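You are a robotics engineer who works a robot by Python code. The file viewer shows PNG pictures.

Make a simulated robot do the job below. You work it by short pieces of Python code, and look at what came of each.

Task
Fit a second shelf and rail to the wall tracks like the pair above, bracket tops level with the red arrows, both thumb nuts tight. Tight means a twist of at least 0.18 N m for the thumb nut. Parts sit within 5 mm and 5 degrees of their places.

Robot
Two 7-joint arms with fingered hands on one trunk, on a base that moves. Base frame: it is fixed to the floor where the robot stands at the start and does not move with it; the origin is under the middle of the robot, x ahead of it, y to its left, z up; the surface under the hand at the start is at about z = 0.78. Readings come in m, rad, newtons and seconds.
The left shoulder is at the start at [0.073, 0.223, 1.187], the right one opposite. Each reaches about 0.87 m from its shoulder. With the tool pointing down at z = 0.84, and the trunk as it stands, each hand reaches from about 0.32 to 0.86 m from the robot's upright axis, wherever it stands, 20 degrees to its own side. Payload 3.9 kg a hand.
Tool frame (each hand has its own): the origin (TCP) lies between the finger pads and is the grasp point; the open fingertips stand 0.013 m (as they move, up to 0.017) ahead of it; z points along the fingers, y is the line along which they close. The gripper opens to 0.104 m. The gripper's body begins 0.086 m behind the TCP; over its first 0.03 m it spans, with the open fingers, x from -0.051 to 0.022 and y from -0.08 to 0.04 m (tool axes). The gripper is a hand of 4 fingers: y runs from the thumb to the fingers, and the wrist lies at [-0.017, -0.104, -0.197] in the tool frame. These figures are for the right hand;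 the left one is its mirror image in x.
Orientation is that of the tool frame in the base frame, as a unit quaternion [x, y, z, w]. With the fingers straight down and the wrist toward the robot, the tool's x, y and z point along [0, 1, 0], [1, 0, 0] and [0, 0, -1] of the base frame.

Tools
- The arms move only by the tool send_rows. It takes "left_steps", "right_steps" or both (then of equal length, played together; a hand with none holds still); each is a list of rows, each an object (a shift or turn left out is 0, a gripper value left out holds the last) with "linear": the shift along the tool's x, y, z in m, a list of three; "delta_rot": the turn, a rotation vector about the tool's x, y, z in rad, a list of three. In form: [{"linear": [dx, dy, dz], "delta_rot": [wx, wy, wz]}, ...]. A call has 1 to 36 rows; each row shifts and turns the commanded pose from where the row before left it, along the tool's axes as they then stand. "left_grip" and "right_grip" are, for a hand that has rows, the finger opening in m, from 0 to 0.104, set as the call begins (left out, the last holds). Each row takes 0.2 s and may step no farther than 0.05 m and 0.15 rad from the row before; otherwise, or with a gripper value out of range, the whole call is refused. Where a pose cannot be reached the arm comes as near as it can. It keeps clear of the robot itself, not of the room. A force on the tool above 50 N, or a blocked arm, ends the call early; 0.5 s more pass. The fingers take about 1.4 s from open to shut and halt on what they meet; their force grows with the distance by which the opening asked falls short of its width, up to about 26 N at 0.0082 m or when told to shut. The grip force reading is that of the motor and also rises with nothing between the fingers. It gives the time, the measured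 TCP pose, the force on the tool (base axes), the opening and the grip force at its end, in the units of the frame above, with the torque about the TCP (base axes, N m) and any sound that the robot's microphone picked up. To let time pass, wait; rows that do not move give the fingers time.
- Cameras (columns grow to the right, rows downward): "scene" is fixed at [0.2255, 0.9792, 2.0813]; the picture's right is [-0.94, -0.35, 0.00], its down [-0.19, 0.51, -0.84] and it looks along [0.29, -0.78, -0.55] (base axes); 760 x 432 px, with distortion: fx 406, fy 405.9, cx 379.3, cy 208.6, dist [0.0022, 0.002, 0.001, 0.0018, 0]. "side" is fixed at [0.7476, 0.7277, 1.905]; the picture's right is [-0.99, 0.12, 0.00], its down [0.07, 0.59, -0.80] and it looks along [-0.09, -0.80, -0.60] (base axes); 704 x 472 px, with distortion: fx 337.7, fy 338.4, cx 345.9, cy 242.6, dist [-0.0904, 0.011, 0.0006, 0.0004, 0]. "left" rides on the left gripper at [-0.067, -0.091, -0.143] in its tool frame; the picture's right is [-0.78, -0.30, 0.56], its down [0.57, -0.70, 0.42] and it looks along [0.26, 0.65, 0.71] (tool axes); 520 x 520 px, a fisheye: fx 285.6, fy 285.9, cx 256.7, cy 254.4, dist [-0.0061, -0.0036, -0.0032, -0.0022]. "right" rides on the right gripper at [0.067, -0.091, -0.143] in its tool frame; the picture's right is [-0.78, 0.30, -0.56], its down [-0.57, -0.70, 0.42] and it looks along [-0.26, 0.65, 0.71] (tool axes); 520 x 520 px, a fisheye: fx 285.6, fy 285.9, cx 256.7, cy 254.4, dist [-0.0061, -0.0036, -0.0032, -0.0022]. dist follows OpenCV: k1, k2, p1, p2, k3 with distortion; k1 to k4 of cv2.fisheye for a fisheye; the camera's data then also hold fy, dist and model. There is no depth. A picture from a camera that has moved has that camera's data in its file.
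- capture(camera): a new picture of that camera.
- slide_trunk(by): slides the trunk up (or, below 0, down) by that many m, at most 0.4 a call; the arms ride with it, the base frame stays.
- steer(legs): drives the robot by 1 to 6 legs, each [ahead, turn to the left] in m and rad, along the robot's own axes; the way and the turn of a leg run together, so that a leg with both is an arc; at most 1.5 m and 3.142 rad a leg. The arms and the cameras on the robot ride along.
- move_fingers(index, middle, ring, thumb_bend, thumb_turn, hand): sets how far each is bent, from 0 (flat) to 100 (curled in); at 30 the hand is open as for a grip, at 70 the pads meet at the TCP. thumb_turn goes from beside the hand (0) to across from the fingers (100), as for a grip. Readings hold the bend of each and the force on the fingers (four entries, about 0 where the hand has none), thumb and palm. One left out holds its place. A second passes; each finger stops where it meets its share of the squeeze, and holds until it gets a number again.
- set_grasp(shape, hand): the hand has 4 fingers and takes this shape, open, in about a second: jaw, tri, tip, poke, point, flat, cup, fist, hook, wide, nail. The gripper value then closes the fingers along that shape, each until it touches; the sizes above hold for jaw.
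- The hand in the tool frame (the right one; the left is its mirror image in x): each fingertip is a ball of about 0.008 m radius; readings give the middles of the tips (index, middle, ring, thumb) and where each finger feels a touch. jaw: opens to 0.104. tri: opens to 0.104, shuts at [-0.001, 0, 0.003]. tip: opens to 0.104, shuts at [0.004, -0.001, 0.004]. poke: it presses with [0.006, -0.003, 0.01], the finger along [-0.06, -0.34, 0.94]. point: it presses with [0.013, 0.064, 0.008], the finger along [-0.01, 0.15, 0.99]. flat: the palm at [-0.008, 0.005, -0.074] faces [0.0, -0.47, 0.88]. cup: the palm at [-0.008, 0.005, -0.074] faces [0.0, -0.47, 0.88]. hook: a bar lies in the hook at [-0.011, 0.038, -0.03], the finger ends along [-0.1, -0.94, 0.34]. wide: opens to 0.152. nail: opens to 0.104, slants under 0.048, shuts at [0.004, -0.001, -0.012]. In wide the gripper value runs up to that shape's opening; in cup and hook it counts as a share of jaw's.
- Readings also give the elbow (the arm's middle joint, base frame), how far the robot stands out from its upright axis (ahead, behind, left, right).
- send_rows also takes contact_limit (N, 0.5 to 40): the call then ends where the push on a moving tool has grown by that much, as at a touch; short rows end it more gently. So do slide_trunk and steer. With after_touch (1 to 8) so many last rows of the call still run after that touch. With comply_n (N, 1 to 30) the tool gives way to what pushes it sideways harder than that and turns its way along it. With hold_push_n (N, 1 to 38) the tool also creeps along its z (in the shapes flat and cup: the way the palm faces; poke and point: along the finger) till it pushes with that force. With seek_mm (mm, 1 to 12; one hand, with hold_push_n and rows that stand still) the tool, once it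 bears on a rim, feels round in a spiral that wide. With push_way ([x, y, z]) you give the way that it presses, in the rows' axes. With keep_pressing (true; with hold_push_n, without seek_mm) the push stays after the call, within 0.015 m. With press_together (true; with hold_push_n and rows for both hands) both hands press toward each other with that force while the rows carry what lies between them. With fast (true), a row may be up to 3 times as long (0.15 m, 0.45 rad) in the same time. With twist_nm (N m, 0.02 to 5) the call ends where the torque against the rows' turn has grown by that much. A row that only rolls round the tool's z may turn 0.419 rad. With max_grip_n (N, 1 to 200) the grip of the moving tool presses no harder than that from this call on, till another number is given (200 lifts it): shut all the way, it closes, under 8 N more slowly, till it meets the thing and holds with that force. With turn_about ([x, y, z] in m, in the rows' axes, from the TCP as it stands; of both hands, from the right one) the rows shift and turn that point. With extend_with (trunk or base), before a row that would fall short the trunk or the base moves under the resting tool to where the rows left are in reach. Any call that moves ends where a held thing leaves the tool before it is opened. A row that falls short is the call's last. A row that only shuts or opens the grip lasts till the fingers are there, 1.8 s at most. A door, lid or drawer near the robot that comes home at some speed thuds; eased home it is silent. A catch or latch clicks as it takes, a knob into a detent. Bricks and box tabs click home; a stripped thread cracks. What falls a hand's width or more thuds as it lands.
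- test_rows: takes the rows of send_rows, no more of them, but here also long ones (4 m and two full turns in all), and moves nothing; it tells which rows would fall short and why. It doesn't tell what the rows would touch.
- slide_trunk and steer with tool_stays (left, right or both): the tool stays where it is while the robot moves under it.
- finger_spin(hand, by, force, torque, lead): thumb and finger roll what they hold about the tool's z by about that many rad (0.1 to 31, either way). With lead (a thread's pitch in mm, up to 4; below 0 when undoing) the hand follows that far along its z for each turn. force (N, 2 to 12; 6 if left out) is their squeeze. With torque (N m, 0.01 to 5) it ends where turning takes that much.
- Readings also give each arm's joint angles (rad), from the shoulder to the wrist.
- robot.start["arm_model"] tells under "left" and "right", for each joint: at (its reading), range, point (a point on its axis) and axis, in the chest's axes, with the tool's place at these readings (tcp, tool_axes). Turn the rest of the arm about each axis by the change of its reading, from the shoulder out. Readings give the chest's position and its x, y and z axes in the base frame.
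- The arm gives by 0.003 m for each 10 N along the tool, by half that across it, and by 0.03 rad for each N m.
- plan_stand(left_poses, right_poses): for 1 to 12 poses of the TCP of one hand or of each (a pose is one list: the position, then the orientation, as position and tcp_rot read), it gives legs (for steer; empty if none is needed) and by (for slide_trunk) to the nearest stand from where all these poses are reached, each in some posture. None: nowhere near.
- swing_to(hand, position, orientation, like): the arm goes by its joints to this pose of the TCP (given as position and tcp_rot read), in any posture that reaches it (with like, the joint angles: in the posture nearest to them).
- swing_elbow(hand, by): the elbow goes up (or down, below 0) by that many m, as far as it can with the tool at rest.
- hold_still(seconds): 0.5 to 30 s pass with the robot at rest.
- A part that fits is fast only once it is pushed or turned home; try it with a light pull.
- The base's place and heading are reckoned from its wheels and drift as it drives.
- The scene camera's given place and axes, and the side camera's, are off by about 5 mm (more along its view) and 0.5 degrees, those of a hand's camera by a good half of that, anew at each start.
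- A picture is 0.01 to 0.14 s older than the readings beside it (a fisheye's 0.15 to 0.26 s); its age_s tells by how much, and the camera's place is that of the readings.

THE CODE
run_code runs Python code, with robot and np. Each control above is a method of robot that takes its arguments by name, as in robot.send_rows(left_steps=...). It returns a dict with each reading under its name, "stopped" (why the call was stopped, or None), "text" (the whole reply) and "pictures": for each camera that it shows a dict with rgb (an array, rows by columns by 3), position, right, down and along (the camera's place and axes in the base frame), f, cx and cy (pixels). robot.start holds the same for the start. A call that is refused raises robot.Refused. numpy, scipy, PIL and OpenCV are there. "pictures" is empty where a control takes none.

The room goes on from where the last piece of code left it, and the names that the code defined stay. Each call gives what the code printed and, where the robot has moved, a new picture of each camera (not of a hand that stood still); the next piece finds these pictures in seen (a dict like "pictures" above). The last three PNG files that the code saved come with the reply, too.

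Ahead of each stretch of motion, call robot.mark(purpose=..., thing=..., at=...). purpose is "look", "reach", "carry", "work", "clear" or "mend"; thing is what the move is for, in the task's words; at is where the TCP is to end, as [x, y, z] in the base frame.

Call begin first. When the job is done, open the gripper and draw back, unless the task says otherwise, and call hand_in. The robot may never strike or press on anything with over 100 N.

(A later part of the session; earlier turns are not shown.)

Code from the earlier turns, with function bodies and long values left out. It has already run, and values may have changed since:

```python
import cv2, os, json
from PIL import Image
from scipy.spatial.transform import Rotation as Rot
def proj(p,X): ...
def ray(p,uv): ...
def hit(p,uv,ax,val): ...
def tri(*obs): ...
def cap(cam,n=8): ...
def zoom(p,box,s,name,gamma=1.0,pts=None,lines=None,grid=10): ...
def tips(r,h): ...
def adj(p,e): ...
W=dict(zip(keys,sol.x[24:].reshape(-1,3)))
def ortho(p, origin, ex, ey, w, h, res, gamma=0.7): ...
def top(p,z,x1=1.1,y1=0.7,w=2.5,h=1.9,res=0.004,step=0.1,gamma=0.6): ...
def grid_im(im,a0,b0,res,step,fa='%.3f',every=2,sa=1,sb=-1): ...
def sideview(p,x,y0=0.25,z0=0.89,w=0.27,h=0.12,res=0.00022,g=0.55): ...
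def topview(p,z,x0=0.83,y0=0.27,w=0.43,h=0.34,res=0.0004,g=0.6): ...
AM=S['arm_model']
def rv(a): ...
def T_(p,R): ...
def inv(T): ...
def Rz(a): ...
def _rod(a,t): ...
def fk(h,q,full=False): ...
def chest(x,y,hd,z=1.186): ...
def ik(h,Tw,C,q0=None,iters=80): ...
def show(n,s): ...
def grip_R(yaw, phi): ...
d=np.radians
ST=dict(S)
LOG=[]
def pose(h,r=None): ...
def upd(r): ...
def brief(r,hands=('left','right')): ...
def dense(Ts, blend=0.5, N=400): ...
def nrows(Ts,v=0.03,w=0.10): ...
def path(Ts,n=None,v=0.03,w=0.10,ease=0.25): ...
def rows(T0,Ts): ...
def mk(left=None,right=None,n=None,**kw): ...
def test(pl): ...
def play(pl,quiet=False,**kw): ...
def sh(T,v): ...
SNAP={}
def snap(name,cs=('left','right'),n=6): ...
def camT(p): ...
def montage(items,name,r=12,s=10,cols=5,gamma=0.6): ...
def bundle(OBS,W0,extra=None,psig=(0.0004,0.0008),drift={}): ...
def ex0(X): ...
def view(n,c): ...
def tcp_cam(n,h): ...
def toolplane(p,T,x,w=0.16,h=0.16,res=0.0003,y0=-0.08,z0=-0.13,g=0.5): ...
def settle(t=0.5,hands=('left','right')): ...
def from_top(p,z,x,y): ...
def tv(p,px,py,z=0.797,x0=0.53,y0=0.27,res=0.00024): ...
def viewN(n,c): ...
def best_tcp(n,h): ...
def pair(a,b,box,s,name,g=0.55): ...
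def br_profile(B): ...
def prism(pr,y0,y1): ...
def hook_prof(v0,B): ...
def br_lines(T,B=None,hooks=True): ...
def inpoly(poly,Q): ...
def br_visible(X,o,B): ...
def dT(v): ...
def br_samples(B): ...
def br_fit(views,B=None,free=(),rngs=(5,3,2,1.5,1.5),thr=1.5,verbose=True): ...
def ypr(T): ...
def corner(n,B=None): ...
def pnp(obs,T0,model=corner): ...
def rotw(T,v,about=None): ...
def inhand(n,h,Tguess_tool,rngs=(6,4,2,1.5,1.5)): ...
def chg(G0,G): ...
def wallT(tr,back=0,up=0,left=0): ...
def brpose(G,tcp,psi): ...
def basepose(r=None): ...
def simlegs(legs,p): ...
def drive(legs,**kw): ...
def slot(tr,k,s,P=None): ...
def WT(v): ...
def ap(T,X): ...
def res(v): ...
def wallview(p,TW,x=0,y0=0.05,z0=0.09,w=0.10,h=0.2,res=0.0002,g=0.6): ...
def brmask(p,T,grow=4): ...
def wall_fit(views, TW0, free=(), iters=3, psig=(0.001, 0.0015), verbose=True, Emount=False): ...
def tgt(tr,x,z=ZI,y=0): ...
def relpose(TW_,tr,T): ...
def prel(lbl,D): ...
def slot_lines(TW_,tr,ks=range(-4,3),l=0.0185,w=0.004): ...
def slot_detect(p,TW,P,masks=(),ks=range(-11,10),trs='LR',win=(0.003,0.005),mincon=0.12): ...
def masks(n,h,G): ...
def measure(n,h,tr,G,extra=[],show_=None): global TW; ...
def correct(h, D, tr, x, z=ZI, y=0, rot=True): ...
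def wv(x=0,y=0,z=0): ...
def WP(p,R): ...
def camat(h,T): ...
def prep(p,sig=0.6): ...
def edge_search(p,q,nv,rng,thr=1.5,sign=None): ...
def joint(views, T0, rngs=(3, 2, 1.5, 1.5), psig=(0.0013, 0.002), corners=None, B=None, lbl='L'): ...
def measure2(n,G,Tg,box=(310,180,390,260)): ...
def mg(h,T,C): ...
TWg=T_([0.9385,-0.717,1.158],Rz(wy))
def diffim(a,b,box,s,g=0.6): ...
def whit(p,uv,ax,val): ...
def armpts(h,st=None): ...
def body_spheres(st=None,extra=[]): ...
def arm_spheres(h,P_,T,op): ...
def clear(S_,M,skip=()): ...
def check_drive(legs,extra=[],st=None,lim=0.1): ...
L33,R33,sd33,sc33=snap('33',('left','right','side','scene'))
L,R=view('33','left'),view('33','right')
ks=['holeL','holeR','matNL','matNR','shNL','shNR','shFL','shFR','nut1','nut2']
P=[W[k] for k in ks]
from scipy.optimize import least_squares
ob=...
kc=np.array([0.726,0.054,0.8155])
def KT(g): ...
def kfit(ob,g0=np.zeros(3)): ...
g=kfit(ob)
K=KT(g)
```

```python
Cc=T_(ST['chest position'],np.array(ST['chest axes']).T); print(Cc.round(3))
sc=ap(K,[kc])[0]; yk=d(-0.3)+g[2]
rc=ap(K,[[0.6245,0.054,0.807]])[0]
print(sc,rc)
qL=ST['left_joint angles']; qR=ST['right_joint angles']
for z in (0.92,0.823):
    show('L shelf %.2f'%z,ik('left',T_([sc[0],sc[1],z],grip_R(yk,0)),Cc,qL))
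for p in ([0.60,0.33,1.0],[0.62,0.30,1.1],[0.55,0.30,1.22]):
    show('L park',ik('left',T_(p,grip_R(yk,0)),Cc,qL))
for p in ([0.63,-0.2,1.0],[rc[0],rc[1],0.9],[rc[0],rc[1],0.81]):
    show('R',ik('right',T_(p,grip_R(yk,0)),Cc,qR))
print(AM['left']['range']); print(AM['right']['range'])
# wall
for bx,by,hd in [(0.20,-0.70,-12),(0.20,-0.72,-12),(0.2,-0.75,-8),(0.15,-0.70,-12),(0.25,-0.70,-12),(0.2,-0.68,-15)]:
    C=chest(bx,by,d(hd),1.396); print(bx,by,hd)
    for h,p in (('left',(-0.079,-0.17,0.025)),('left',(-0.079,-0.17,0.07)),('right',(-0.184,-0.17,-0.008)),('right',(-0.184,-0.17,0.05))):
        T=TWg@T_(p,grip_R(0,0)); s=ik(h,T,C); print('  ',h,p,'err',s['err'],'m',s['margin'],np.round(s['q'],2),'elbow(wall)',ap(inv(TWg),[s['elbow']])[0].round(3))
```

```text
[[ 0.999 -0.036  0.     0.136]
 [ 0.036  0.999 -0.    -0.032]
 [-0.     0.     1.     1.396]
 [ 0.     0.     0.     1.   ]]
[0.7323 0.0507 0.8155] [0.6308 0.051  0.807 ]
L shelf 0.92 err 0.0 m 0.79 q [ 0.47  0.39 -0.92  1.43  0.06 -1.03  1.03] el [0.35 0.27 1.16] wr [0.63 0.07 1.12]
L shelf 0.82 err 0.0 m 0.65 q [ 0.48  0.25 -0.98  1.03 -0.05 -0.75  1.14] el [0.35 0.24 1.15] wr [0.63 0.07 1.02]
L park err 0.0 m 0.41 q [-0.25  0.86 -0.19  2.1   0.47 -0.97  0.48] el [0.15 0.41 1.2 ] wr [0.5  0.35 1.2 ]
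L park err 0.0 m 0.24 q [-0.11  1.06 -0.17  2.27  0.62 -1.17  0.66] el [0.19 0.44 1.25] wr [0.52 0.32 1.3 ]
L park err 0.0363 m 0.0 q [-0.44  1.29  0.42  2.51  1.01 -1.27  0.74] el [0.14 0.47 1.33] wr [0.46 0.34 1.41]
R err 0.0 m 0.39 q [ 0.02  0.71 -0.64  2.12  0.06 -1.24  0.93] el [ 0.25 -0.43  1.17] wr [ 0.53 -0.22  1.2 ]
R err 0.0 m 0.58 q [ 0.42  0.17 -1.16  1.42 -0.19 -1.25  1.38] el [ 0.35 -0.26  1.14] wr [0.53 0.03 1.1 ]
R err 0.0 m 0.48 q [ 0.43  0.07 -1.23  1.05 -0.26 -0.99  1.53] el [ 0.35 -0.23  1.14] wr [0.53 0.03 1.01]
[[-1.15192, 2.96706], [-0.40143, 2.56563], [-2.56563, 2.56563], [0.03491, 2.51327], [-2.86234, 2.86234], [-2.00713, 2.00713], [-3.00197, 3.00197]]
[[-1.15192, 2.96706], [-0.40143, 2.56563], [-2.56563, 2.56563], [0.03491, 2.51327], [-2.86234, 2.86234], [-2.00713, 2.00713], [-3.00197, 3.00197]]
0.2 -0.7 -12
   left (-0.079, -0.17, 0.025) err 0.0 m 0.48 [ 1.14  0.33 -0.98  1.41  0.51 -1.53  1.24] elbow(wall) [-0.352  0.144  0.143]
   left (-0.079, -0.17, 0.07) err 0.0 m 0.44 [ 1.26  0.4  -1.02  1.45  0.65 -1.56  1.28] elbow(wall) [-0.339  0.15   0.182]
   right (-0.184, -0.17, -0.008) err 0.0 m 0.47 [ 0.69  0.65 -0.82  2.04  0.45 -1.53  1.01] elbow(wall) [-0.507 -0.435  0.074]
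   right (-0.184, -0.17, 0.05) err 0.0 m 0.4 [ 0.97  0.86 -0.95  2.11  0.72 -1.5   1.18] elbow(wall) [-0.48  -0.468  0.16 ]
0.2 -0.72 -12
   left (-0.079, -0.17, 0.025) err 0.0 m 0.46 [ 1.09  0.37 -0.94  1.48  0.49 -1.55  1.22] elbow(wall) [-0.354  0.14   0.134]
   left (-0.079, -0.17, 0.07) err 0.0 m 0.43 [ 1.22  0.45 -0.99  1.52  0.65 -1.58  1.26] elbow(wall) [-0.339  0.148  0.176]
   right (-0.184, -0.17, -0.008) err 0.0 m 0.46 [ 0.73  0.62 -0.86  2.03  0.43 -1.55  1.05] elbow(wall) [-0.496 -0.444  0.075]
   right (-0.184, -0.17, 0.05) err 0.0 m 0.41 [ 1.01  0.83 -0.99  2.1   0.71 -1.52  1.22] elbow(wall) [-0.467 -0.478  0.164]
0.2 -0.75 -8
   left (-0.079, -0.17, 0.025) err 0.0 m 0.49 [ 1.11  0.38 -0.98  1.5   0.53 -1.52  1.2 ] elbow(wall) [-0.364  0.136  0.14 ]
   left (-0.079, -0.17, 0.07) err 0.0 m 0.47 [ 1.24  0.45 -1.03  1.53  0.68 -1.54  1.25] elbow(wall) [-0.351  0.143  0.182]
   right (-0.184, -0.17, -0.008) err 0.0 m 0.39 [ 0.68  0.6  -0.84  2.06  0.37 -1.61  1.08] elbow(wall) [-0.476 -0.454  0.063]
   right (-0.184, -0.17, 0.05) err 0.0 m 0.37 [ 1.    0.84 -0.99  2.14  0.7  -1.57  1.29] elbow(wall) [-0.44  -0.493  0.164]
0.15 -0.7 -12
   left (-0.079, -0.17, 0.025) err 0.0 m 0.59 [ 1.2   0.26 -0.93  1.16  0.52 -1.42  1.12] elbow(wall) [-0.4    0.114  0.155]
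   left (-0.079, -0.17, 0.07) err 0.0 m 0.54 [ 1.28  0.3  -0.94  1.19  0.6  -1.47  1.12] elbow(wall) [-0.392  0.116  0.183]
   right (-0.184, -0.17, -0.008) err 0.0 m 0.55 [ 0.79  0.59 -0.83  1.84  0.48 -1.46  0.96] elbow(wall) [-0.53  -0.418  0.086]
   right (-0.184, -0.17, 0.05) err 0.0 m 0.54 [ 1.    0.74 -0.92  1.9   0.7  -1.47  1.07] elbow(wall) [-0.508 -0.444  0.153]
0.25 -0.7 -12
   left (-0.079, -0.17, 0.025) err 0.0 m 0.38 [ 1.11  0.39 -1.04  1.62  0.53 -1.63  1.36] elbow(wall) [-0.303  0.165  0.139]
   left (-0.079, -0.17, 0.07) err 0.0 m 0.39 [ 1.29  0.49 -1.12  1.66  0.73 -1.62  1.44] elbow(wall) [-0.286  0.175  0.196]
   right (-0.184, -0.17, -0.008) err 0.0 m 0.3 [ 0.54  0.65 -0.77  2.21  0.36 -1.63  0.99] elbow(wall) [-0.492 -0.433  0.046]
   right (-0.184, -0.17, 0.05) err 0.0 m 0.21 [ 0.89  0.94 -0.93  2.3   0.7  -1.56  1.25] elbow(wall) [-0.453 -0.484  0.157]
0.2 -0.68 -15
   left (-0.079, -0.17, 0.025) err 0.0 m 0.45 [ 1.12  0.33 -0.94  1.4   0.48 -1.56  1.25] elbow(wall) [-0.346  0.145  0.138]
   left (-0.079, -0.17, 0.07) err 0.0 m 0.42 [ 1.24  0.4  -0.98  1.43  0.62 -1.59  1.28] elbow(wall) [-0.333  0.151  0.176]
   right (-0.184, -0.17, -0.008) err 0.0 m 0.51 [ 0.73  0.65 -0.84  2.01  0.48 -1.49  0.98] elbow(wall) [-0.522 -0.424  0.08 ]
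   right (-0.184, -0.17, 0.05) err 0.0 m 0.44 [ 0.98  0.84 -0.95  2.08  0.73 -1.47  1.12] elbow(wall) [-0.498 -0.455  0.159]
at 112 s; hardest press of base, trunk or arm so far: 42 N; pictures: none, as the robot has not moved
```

```python
TLp=T_([sc[0],sc[1]-0.003,0.895],grip_R(yk,0))
pts=[[0.648,0.05,0.81],[0.816,0.05,0.81],[0.648,0.05,0.89],[0.816,0.05,0.89],[0.77,0.05,0.96]]
for p,yw in [([0.66,-0.17,0.93],25),([0.68,-0.17,0.90],30),([0.66,-0.16,0.92],35),([0.66,-0.19,0.92],30)]:
    T=T_(p,grip_R(d(yw),0)); c=camat('right',T); print(p,yw,c['position'].round(3),proj(c,pts).round(0).tolist()); show('R',ik('right',T,Cc,qR))
TRw=T_([0.67,-0.17,0.92],grip_R(d(32),0))
pl=mk(left=TLp,right=[T_([0.655,-0.12,1.10],grip_R(d(10),d(8))),TRw],v=0.035); r=test(pl)
print([round(float(np.linalg.norm(a[:3,3]-b[:3,3])),3) for a,b in zip(pl['left'],pl['right'])])
```

```text
[0.66, -0.17, 0.93] 25 [ 0.549 -0.148  1.073] [[75.0, 175.0], [186.0, 147.0], [85.0, 120.0], [212.0, 105.0], [212.0, 59.0]]
R err 0.0 m 0.66 q [ 0.13  0.7  -0.71  1.85  0.33 -0.88  0.48] el [ 0.28 -0.42  1.17] wr [ 0.57 -0.23  1.13]
[0.68, -0.17, 0.9] 30 [ 0.568 -0.157  1.043] [[77.0, 155.0], [199.0, 138.0], [90.0, 94.0], [228.0, 94.0], [231.0, 41.0]]
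R err 0.0 m 0.82 q [ 0.2   0.66 -0.73  1.7   0.43 -0.78  0.32] el [ 0.3  -0.41  1.16] wr [ 0.6  -0.24  1.1 ]
[0.66, -0.16, 0.92] 35 [ 0.547 -0.157  1.063] [[108.0, 167.0], [221.0, 158.0], [125.0, 113.0], [251.0, 120.0], [256.0, 72.0]]
R err 0.0 m 0.7 q [ 0.17  0.7  -0.73  1.81  0.48 -0.82  0.25] el [ 0.29 -0.42  1.17] wr [ 0.58 -0.23  1.12]
[0.66, -0.19, 0.92] 30 [ 0.548 -0.177  1.063] [[87.0, 152.0], [197.0, 137.0], [100.0, 97.0], [224.0, 97.0], [226.0, 49.0]]
R err 0.0 m 0.68 q [ 0.12  0.73 -0.67  1.83  0.45 -0.82  0.3 ] el [ 0.28 -0.43  1.17] wr [ 0.58 -0.26  1.12]
test: 13 rows every row is in reach
left fingertips at the last pose, as now bent (base frame): [[0.764, 0.036, 0.891], [0.763, 0.057, 0.891], [0.765, 0.078, 0.895], [0.702, 0.047, 0.892]]
right fingertips at the last pose, as now bent (base frame): [[0.7, -0.139, 0.917], [0.711, -0.157, 0.918], [0.724, -0.175, 0.921], [0.632, -0.193, 0.918]]
[0.258, 0.258, 0.259, 0.261, 0.263, 0.263, 0.261, 0.257, 0.249, 0.24, 0.233, 0.229, 0.228]
at 112 s; hardest press of base, trunk or arm so far: 42 N; pictures: scene, side
```

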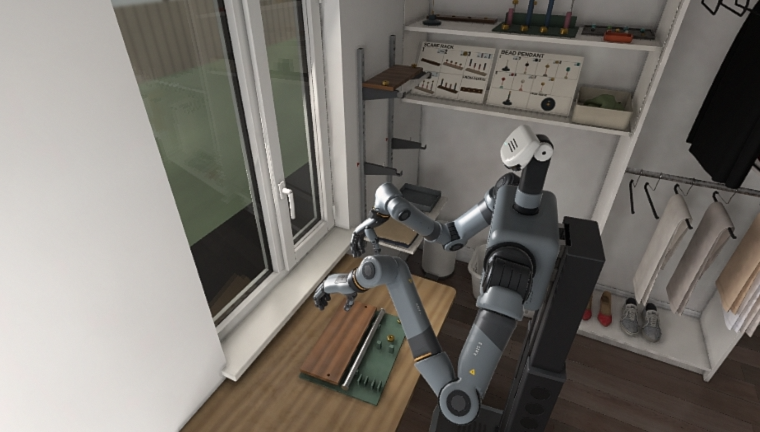

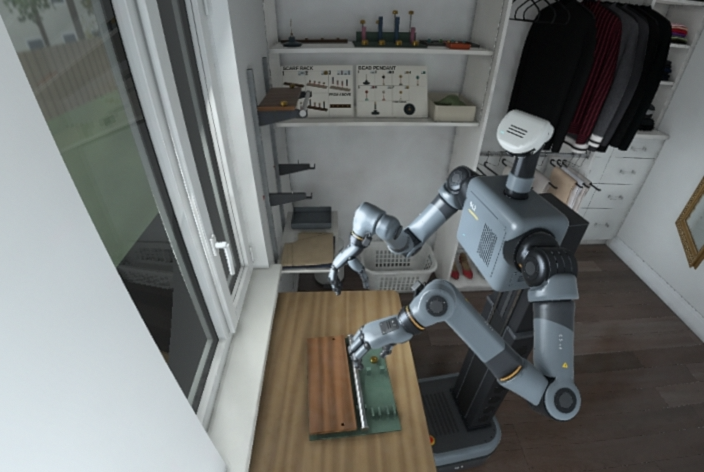

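```python
robot.mark(purpose='reach',thing='shelf',at=TLp[:3,3].tolist())
r=upd(robot.set_grasp(shape='wide',hand='left')); print(r['left_fingertips'],r['left_bend'],r['left_opening'])
TRw=T_([0.665,-0.165,0.915],grip_R(d(27),0))
pl=mk(left=TLp,right=[T_([0.655,-0.12,1.10],grip_R(d(10),d(8))),TRw],v=0.035)
for h in pl: pl[h]+= [pl[h][-1]]*2
r=play(pl,right_grip=0.04); print(r['left_fingertips'],r['left_bend'],r['left_opening'])
L,R=snap('34')
ks=['holeL','holeR','matNL','matNR','shNL','shNR','shFL','shFR','nut1','nut2']
P=ap(K,[W[k] for k in ks])
zoom(L,(0,0,520,520),2,'a.png',0.7,pts=np.r_[P,tips(r,'left')],grid=40)
zoom(R,(0,0,520,520),2,'b.png',0.7,pts=np.r_[P,tips(r,'left')],grid=40)
```

```text
[[-0.015, 0.081, -0.0126], [0.0112, 0.0801, -0.0096], [0.0368, 0.077, -0.0118], [0.0002, -0.0832, -0.0136]] [15.0, 18.0, 17.0, 0.0, 96.0] 0.143
t 116.2 stopped: None | base [0.1372, -0.0326, 0.039] chest [0.1367, -0.0319, 1.3973]
left [0.7347, 0.0477, 0.8954] dev [ 2.4 -0.   0.4] [-0.2  0.   0.2] F [0.0, -0.5, -0.8] M [-0.01, 0.01, -0.01] open 0.1505 grip 0.1 ff [0.1, 0.1, 0.0, 0.1, 0.1, 0.0] q [ 0.41  0.28 -0.84  1.32 -0.03 -0.96  0.96]
right [0.6639, -0.1647, 0.9133] dev [-1.1  0.3 -1.7] [-0.3  0.2  0.2] F [-0.6, 0.1, -0.3] M [-0.01, -0.03, -0.01] open 0.0412 grip 0.1 ff [0.0, 0.1, 0.0, 0.1, 0.0, 0.0] q [ 0.12  0.63 -0.69  1.79  0.33 -0.85  0.38]
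   left_mean force : [-0.06, -0.02, -0.02]
   right_mean force : [0.32, 0.3, 0.42]
   left joints allow a turn about the tool's z of : [1.745, -1.222]
   right joints allow a turn about the tool's z of : [1.571, -3.491]
   hardest press of base, trunk or arm so far : 42 N
   stops so far : 1
[[-0.0154, 0.0812, -0.0151], [0.0109, 0.0849, -0.0141], [0.0367, 0.0824, -0.0172], [-0.0002, -0.0827, -0.0129]] [14.0, 16.0, 13.0, 0.0, 96.0] 0.1505
at 116 s; hardest press of base, trunk or arm so far: 42 N; pictures: scene, right, left, side, a.png, b.png
```

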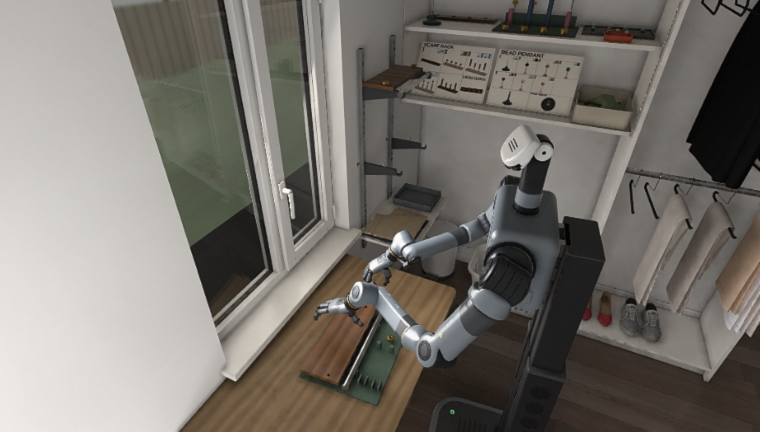

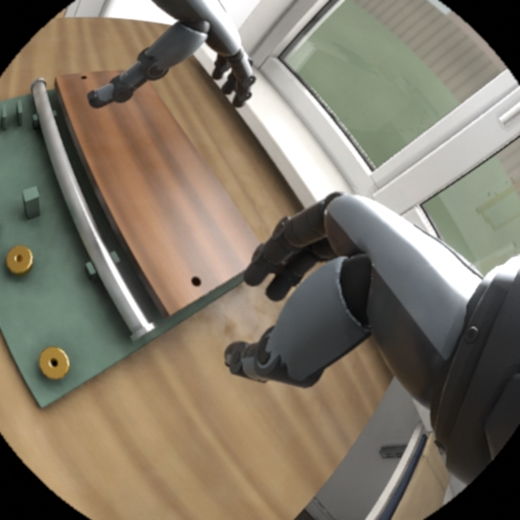

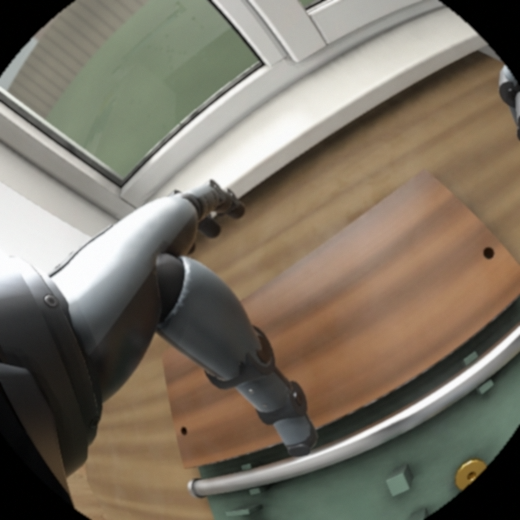

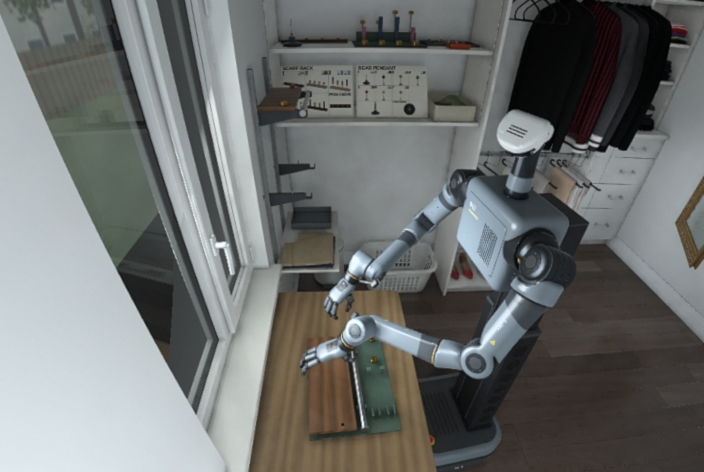

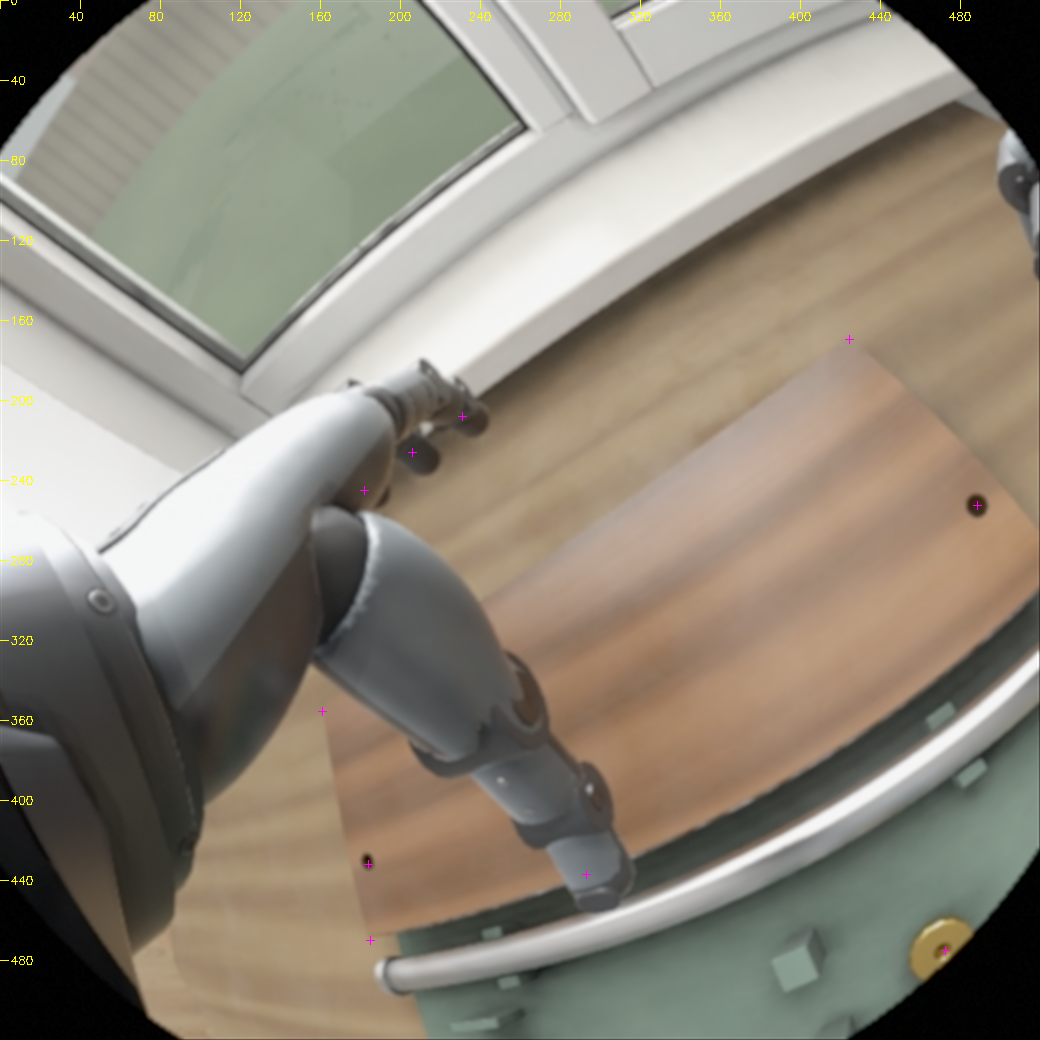

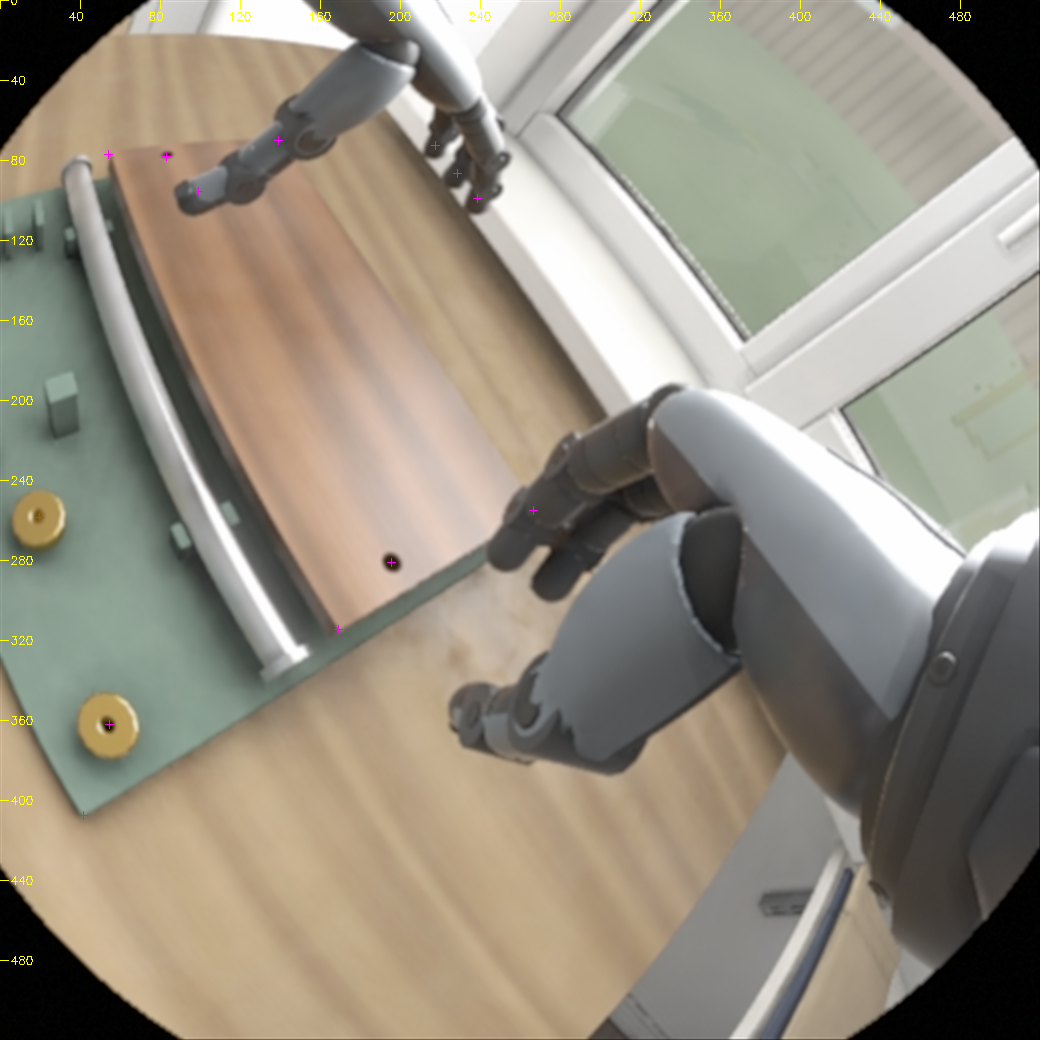

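```python
TL=best_tcp('34','left')
im=grid_im(ortho(R,[0.60,0.0477,1.02],[1,0,0],[0,0,-1],0.26,0.24,0.00028,0.6),0.60,1.02,0.00028,0.01,sa=1)
for t in tips(ST,'left'):
    cv2.circle(im,(int((t[0]-0.60)/0.00028),int((1.02-t[2])/0.00028)),int(0.008/0.00028),(255,0,255),1)
Image.fromarray(im).save('a.png')
Image.fromarray(topview(L,0.8155,x0=0.84,y0=0.27,w=0.43,h=0.27,res=0.00035)).save('b.png')
zoom(L,(230,330,340,480),7,'c.png',0.6,pts=tips(ST,'left'))
```

```text
at 116 s; hardest press of base, trunk or arm so far: 42 N; pictures: a.png, b.png, c.png
```

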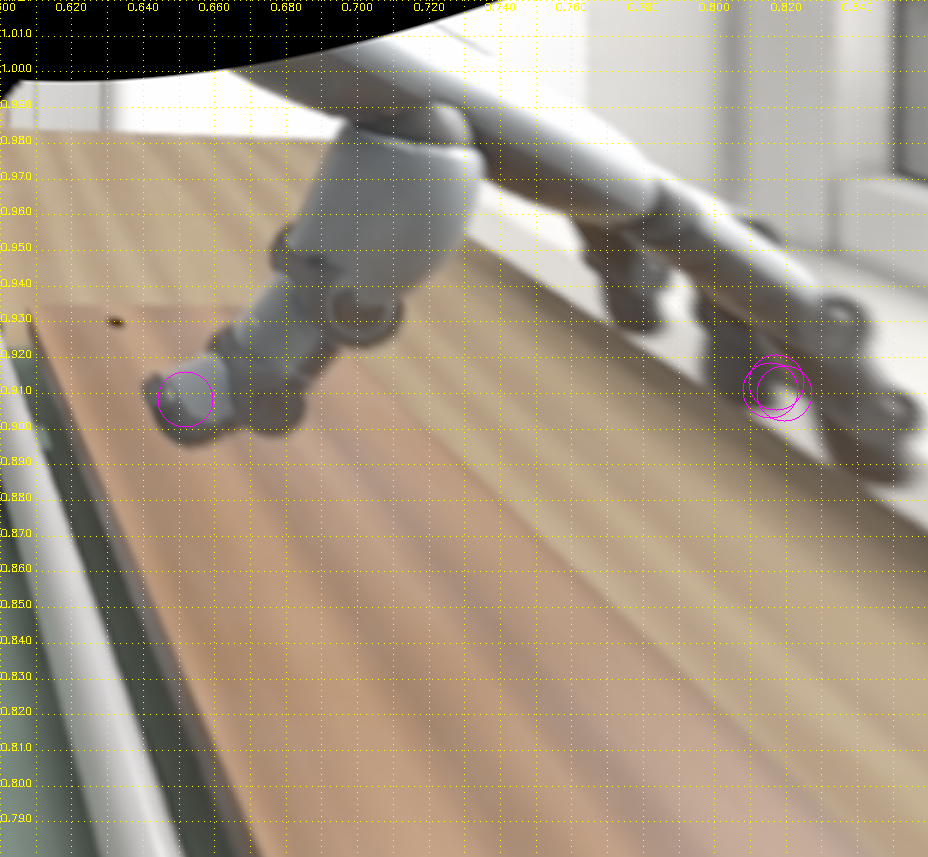

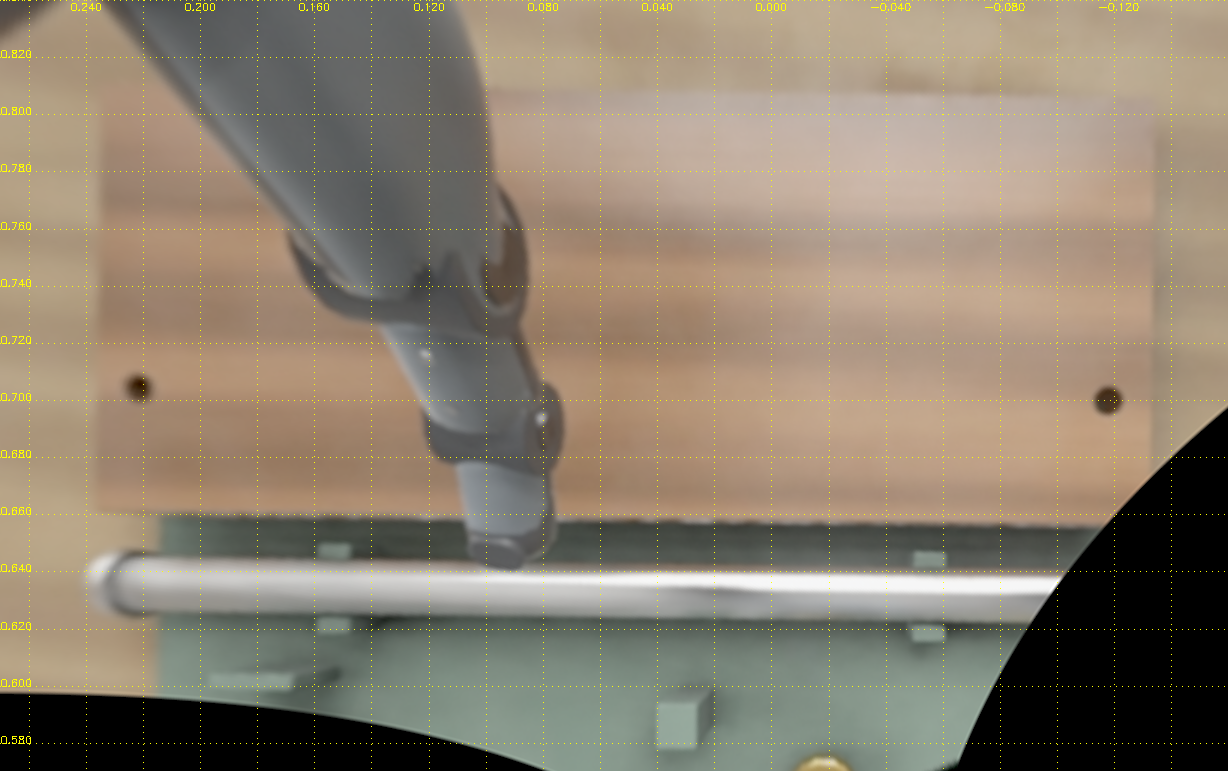

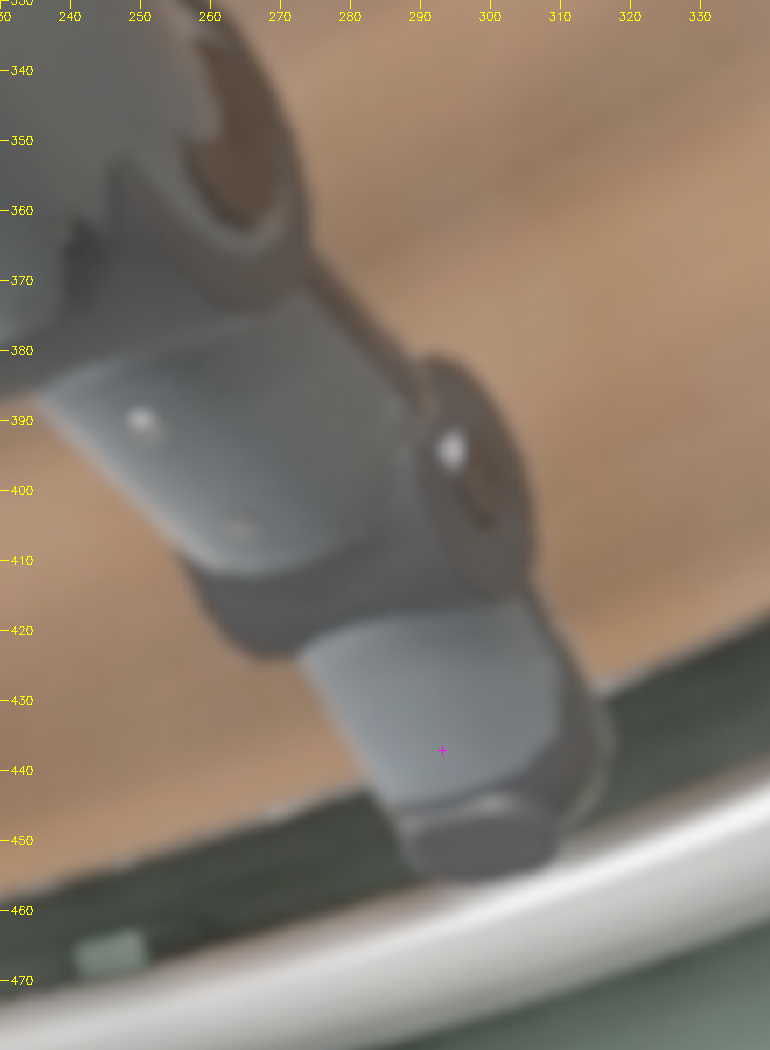

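```python
def side_pose(h,ti,tt,roll,gap=0.0,zc=-0.007,xc=0.0,hl=0.185):
    # TCP pose in the shelf frame so that index tip ti and thumb tip tt (tool frame) lie against the end face
    s=-1 if h=='right' else 1
    ti,tt=np.array(ti),np.array(tt); u=(ti-tt)/np.linalg.norm(ti-tt)
    z=np.array([0,0,1.])-u*u[2]; z/=np.linalg.norm(z); Bt=np.c_[u,np.cross(-z,u),-z]   # shelf x,y,z in tool axes
    Rm=rv([-s*roll,0,0])@Bt.T
    mid=np.array([xc,s*(hl+0.008+gap),zc])
    return T_(mid-Rm@((ti+tt)/2),Rm)
tiR,ttR=[0.012,0.059,0.003],[0,-0.06,0.001]; tiL,ttL=[-0.012,0.059,0.003],[0,-0.06,0.001]
GR=side_pose('right',tiR,ttR,d(7)); GL=side_pose('left',tiL,ttL,d(7))
print(GR.round(3)); print(ap(GR,[tiR,ttR,[-0.035,0.06,0],[-0.017,-0.104,-0.197]]).round(4)); print(ap(GL,[tiL,ttL,[0.017,-0.104,-0.197]]).round(4))
def ik_sw(h,Tw,C,q0,ez):
    # ez: wanted elbow height (world)
    Tt=inv(C)@Tw; rg=np.array(AM[h]['range'])
    def f(q):
        T,P,A=fk(h,q,True)
        return np.r_[Tt[:3,3]-T[:3,3],0.3*Rot.from_matrix(Tt[:3,:3]@T[:3,:3].T).as_rotvec(),0.05*((C@np.r_[P[3],1])[2]-ez)]
    s=least_squares(f,np.clip(q0,rg[:,0]+1e-3,rg[:,1]-1e-3),bounds=(rg[:,0],rg[:,1])); q=s.x; T,P,A=fk(h,q,True)
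    return dict(q=q,err=round(float(np.linalg.norm(s.fun[:6])),4),margin=round(float(np.min(np.minimum(q-rg[:,0],rg[:,1]-q))),2),elbow=(C@np.r_[P[3],1])[:3],wrist=(C@np.r_[P[5],1])[:3],P=ap(C,np.r_[P,[T[:3,3]]]))
def armclear(h,s,T,TWx,op=0.1):
    c=clear(arm_spheres(h,s['P'],T,op),inv(TWx)); return {k:(round(float(v[0]),3),v[1]) for k,v in c.items() if k in('closet shelf','closet things','upper','upR','upL')and v[0]<0.06}
for bx,by,hd,cz in [(0.20,-0.67,-12,1.396),(0.20,-0.66,-20,1.396),(0.22,-0.68,-5,1.396),(0.25,-0.68,-5,1.396),(0.22,-0.68,-5,1.33),(0.22,-0.68,-5,1.45)]:
    C=chest(bx,by,d(hd),cz); print(bx,by,hd,cz)
    for p in((-0.079,-0.17,0.017),(-0.079,-0.17,0.05),(-0.22,-0.15,0.07)):
        T=TWg@T_(p,np.eye(3))@GR
        for ez in (1.16,1.21):
            s=ik_sw('right',T,C,np.array([0.7,0.3,-0.3,1.8,0.3,-1.6,0.6]),ez+cz-1.396); print('  R',p,'err',s['err'],'m',s['margin'],np.round(s['q'],2),'elbow',ap(inv(TWg),[s['elbow']])[0].round(3),armclear('right',s,T,TWg))
        s=ik('left',TWg@T_(p,np.eye(3))@GL,C); print('  L',s['err'],s['margin'],np.round(s['q'],2),ap(inv(TWg),[s['elbow']])[0].round(3))
```

```text
'upR': (0.053, 'right wrist')}
  R (-0.079, -0.17, 0.05) err 0.0 m 0.43 [ 0.75  0.23  0.14  1.48  0.27 -1.57  0.1 ] elbow [-0.473 -0.314  0.055] {'closet shelf': (0.044, 'right wrist'), 'closet things': (0.043, 'right wrist'), 'upR': (0.053, 'right wrist')}
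  L 0.0 0.46 [ 0.8   0.68 -0.66  1.83  0.53 -1.55  1.15] [-0.399  0.305  0.104]
  R (-0.22, -0.15, 0.07) err 0.0 m 0.19 [ 0.38  0.38  0.06  2.13  0.45 -1.81  0.32] elbow [-0.568 -0.361  0.002] {}
  R (-0.22, -0.15, 0.07) err 0.0 m 0.34 [ 0.33  0.77 -0.07  2.17  0.74 -1.61  0.59] elbow [-0.605 -0.451  0.052] {'closet shelf': (0.02, 'right fore'), 'closet things': (0.038, 'right fore')}
  L 0.0 0.12 [ 0.6   0.9  -0.63  2.39  0.58 -1.76  1.38] [-0.447  0.371  0.103]
0.2 -0.66 -20 1.396
  R (-0.079, -0.17, 0.017) err 0.0002 m 0.55 [ 0.82  0.14  0.03  1.29  0.28 -1.43  0.09] elbow [-0.497 -0.31   0.067] {'closet shelf': (0.036, 'right wrist'), 'closet things': (0.043, 'right wrist')}
  R (-0.079, -0.17, 0.017) err 0.0 m 0.55 [ 0.82  0.14  0.03  1.29  0.28 -1.43  0.09] elbow [-0.497 -0.31   0.067] {'closet shelf': (0.036, 'right wrist'), 'closet things': (0.043, 'right wrist')}
  L 0.0 0.42 [ 0.55  0.65 -0.46  1.9   0.37 -1.58  1.08] [-0.405  0.289  0.055]
  R (-0.079, -0.17, 0.05) err 0.0002 m 0.52 [ 0.87  0.16  0.04  1.31  0.29 -1.49  0.1 ] elbow [-0.488 -0.313  0.08 ] {'closet shelf': (0.044, 'right wrist'), 'closet things': (0.043, 'right wrist'), 'upR': (0.053, 'right wrist')}
  R (-0.079, -0.17, 0.05) err 0.0001 m 0.52 [ 0.87  0.16  0.04  1.3   0.29 -1.49  0.1 ] elbow [-0.488 -0.313  0.08 ] {'closet shelf': (0.044, 'right wrist'), 'closet things': (0.043, 'right wrist'), 'upR': (0.053, 'right wrist')}
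  L 0.0 0.41 [ 0.64  0.79 -0.52  1.94  0.52 -1.6   1.17] [-0.386  0.31   0.093]
  R (-0.22, -0.15, 0.07) err 0.0 m 0.18 [ 0.54  0.1   0.04  1.97  0.25 -1.83  0.13] elbow [-0.559 -0.3    0.007] {}
  R (-0.22, -0.15, 0.07) err 0.0 m 0.4 [ 0.51  0.65 -0.22  2.04  0.7  -1.6   0.54] elbow [-0.609 -0.432  0.052] {'closet shelf': (0.031, 'right fore'), 'closet things': (0.048, 'right fore')}
  L 0.0 0.03 [ 0.33  0.54 -0.35  2.42  0.22 -1.98  1.05] [-0.46   0.286  0.008]
0.22 -0.68 -5 1.396
  R (-0.079, -0.17, 0.017) err 0.0 m 0.4 [ 0.54  0.24  0.25  1.69  0.25 -1.6   0.08] elbow [-0.467 -0.307  0.015] {'closet shelf': (0.036, 'right wrist'), 'closet things': (0.043, 'right wrist')}
  R (-0.079, -0.17, 0.017) err 0.0 m 0.58 [ 0.43  0.7  -0.07  1.75  0.64 -1.42  0.44] elbow [-0.503 -0.42   0.052] {'closet shelf': (0.032, 'right fore'), 'closet things': (0.043, 'right wrist')}
  L 0.0 0.51 [ 0.8   0.54 -0.75  1.77  0.44 -1.5   1.12] [-0.414  0.298  0.083]
  R (-0.079, -0.17, 0.05) err 0.0001 m 0.33 [ 0.59  0.27  0.26  1.71  0.26 -1.67  0.1 ] elbow [-0.453 -0.311  0.027] {'closet shelf': (0.044, 'right wrist'), 'closet things': (0.043, 'right wrist'), 'upR': (0.053, 'right wrist')}
  R (-0.079, -0.17, 0.05) err 0.0 m 0.47 [ 0.49  0.64  0.    1.76  0.6  -1.54  0.4 ] elbow [-0.486 -0.405  0.052] {'closet shelf': (0.036, 'right fore'), 'closet things': (0.043, 'right wrist'), 'upR': (0.053, 'right wrist')}
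  L 0.0 0.49 [ 0.9   0.63 -0.79  1.81  0.56 -1.52  1.19] [-0.399  0.312  0.116]
  R (-0.22, -0.15, 0.07) err 0.0 m 0.2 [ 0.18  0.54  0.18  2.32  0.59 -1.8   0.44] elbow [-0.569 -0.398  0.002] {'closet shelf': (0.052, 'right fore')}
  R (-0.22, -0.15, 0.07) err 0.0 m 0.18 [ 0.07  0.84  0.14  2.34  0.79 -1.61  0.64] elbow [-0.601 -0.465  0.052] {'closet shelf': (0.012, 'right fore'), 'closet things': (0.031, 'right fore')}
  L 0.0 0.13 [ 0.75  0.88 -0.79  2.38  0.62 -1.71  1.43] [-0.445  0.382  0.122]
0.25 -0.68 -5 1.396
  R (-0.079, -0.17, 0.017) err 0.0 m 0.37 [ 0.44  0.27  0.23  1.82  0.29 -1.64  0.12] elbow [-0.461 -0.317  0.002] {'closet shelf': (0.036, 'right wrist'), 'closet things': (0.043, 'right wrist')}
  R (-0.079, -0.17, 0.017) err 0.0 m 0.59 [ 0.33  0.77 -0.06  1.88  0.69 -1.42  0.49] elbow [-0.502 -0.437  0.052] {'closet shelf': (0.025, 'right fore'), 'closet things': (0.041, 'right fore')}
  L 0.0 0.46 [ 0.75  0.57 -0.76  1.89  0.43 -1.55  1.18] [-0.394  0.312  0.077]
  R (-0.079, -0.17, 0.05) err 0.0 m 0.28 [ 0.52  0.25  0.28  1.83  0.26 -1.73  0.09] elbow [-0.44  -0.308  0.013] {'closet shelf': (0.044, 'right wrist'), 'closet things': (0.043, 'right wrist'), 'upR': (0.053, 'right wrist')}
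  R (-0.079, -0.17, 0.05) err 0.0 m 0.48 [ 0.39  0.72  0.    1.89  0.67 -1.53  0.46] elbow [-0.485 -0.426  0.052] {'closet shelf': (0.028, 'right fore'), 'closet things': (0.04, 'right fore'), 'upR': (0.053, 'right wrist')}
  L 0.0 0.45 [ 0.88  0.68 -0.82  1.93  0.57 -1.55  1.26] [-0.377  0.329  0.117]
  R (-0.22, -0.15, 0.07) err 0.0 m 0.1 [ 0.08  0.57  0.23  2.42  0.64 -1.8   0.47] elbow [-0.569 -0.407  0.002] {'closet shelf': (0.048, 'right fore')}
  R (-0.22, -0.15, 0.07) err 0.0 m 0.08 [-0.04  0.85  0.22  2.43  0.82 -1.61  0.65] elbow [-0.601 -0.467  0.052] {'closet shelf': (0.011, 'right fore'), 'closet things': (0.03, 'right fore')}
  L 0.0 0.07 [ 0.54  0.57 -0.66  2.42  0.34 -1.93  1.21] [-0.443  0.326  0.037]
0.22 -0.68 -5 1.33
  R (-0.079, -0.17, 0.017) err 0.0001 m 0.27 [ 0.65  0.3   0.26  1.71  0.28 -1.74  0.12] elbow [-0.439 -0.316 -0.024] {'closet shelf': (0.036, 'right wrist'), 'closet things': (0.043, 'right wrist')}
  R (-0.079, -0.17, 0.017) err 0.0 m 0.34 [ 0.57  0.53  0.1   1.75  0.51 -1.66  0.31] elbow [-0.461 -0.378 -0.014] {'closet shelf': (0.036, 'right wrist'), 'closet things': (0.043, 'right wrist')}
  L 0.0 0.49 [ 1.02  0.72 -0.85  1.84  0.7  -1.51  1.25] [-0.387  0.325  0.09 ]
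  R (-0.079, -0.17, 0.05) err 0.0001 m 0.2 [ 0.72  0.33  0.26  1.7   0.29 -1.8   0.14] elbow [-0.425 -0.321 -0.008] {'closet shelf': (0.044, 'right wrist'), 'closet things': (0.043, 'right wrist'), 'upR': (0.053, 'right wrist')}
  R (-0.079, -0.17, 0.05) err 0.0 m 0.2 [ 0.72  0.33  0.26  1.7   0.29 -1.8   0.14] elbow [-0.425 -0.321 -0.008] {'closet shelf': (0.044, 'right wrist'), 'closet things': (0.043, 'right wrist'), 'upR': (0.053, 'right wrist')}
  L 0.0 0.51 [ 1.15  0.8  -0.92  1.85  0.83 -1.5   1.3 ] [-0.38   0.334  0.132]
  R (-0.22, -0.15, 0.07) err 0.0001 m 0.0 [ 0.38  0.54  0.24  2.3   0.64 -2.01  0.46] elbow [-0.513 -0.394 -0.042] {'closet shelf': (0.055, 'right fore')}
  R (-0.22, -0.15, 0.07) err 0.0 m 0.14 [ 0.29  0.76  0.22  2.32  0.82 -1.87  0.6 ] elbow [-0.543 -0.445 -0.014] {'closet shelf': (0.033, 'right fore'), 'closet things': (0.047, 'right fore')}
  L 0.0 0.09 [ 1.27  1.21 -1.04  2.43  1.04 -1.5   1.64] [-0.436  0.411  0.207]
0.22 -0.68 -5 1.45
  R (-0.079, -0.17, 0.017) err 0.0 m 0.56 [ 0.42  0.32  0.15  1.67  0.33 -1.45  0.16] elbow [-0.497 -0.331  0.056] {'closet shelf': (0.036, 'right wrist'), 'closet things': (0.043, 'right wrist')}
  R (-0.079, -0.17, 0.017) err 0.0 m 0.75 [ 0.36  0.76 -0.18  1.72  0.66 -1.25  0.5 ] elbow [-0.523 -0.434  0.106] {'closet shelf': (0.016, 'right upper'), 'closet things': (0.035, 'right fore')}
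  L 0.0 0.58 [ 0.67  0.43 -0.71  1.7   0.29 -1.42  1.05] [-0.439  0.278  0.099]
  R (-0.079, -0.17, 0.05) err 0.0 m 0.45 [ 0.51  0.23  0.25  1.68  0.24 -1.56  0.07] elbow [-0.475 -0.304  0.062] {'closet shelf': (0.044, 'right wrist'), 'closet things': (0.043, 'right wrist'), 'upR': (0.053, 'right wrist')}
  R (-0.079, -0.17, 0.05) err 0.0 m 0.65 [ 0.4   0.73 -0.11  1.74  0.65 -1.35  0.47] elbow [-0.512 -0.427  0.106] {'closet shelf': (0.021, 'right fore'), 'closet things': (0.035, 'right fore'), 'upR': (0.053, 'right wrist')}
  L 0.0 0.53 [ 0.74  0.49 -0.73  1.75  0.38 -1.48  1.09] [-0.424  0.289  0.12 ]
  R (-0.22, -0.15, 0.07) err 0.0 m 0.22 [ 0.02  0.6   0.11  2.3   0.57 -1.59  0.47] elbow [-0.614 -0.413  0.056] {'closet shelf': (0.041, 'right fore'), 'closet things': (0.055, 'right fore')}
  R (-0.22, -0.15, 0.07) err 0.0 m 0.2 [-0.05  0.87  0.06  2.31  0.72 -1.43  0.65] elbow [-0.633 -0.47   0.106] {'closet shelf': (-0.008, 'right fore'), 'closet things': (0.013, 'right fore')}
  L 0.0 0.22 [ 0.37  0.41 -0.63  2.27  0.13 -1.79  1.01] [-0.513  0.29   0.049]
at 116 s; hardest press of base, trunk or arm so far: 42 N; pictures: none, as the robot has not moved
```

```python
def blob(p,uv,rad=7):
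    g_=p.get('rgbf',p['rgb']).astype(float).sum(2); x0,y0=int(round(uv[0])),int(round(uv[1]))
    w=g_[y0-rad:y0+rad+1,x0-rad:x0+rad+1]; bg=np.median(np.r_[w[0],w[-1],w[:,0],w[:,-1]]); m=np.clip((bg-w)/(bg-w.min()),0,1); m=np.clip((m-0.3)/0.4,0,1)
    yy,xx=np.mgrid[-rad:rad+1,-rad:rad+1]; return np.array([x0+(m*xx).sum()/m.sum(),y0+(m*yy).sum()/m.sum()]),m.sum()
hLl,a1=blob(L,(184,431),6); hRl,a2=blob(L,(488,252.5),8); hRr,a3=blob(R,(196,281),8); hLr,a4=blob(R,(83.5,77.5),4)
print(hLl,hRl,hRr,hLr,a1,a2,a3,a4)
print(tri((L,hRl),(R,hRr)),tri((L,hLl),(R,hLr)))
for z in(0.8145,0.8155,0.8165,0.8175):
    a,b=hit(L,hLl,2,z),hit(L,hRl,2,z); print(z,a.round(4),b.round(4),round(np.linalg.norm(a-b),4),hit(R,hRr,2,z).round(4))
Image.fromarray(topview(R,0.8155,x0=0.82,y0=-0.02,w=0.16,h=0.22,res=0.00022)).save('a.png')
zoom(R,(110,250,230,350),8,'b.png',0.6)
Image.fromarray(sideview(R,0.6565,y0=-0.02,z0=0.84,w=0.14,h=0.07,res=0.00015)).save('c.png')
```

```text
[183.5841 430.5886] [488.1152 252.4643] [195.7268 281.0963] [83.3791 77.1213] 30.73008258868477 91.07164936883993 64.18209491123045 11.216895079631943
(array([ 0.7004, -0.1182,  0.8145]), [[-0.0, -0.2], [-0.1, 0.0]]) (array([0.7034, 0.2207, 0.8167]), [[-0.2, 0.5], [0.3, 0.2]])
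0.8145 [0.7044 0.2225 0.8145] [ 0.7003 -0.1181  0.8145] 0.3407 [ 0.7006 -0.1183  0.8145]
0.8155 [0.7042 0.2214 0.8155] [ 0.7    -0.1177  0.8155] 0.3392 [ 0.7    -0.1184  0.8155]
0.8165 [0.7039 0.2204 0.8165] [ 0.6998 -0.1173  0.8165] 0.3376 [ 0.6994 -0.1185  0.8165]
0.8175 [0.7036 0.2193 0.8175] [ 0.6995 -0.1168  0.8175] 0.3361 [ 0.6987 -0.1187  0.8175]
at 116 s; hardest press of base, trunk or arm so far: 42 N; pictures: a.png, b.png, c.png
```

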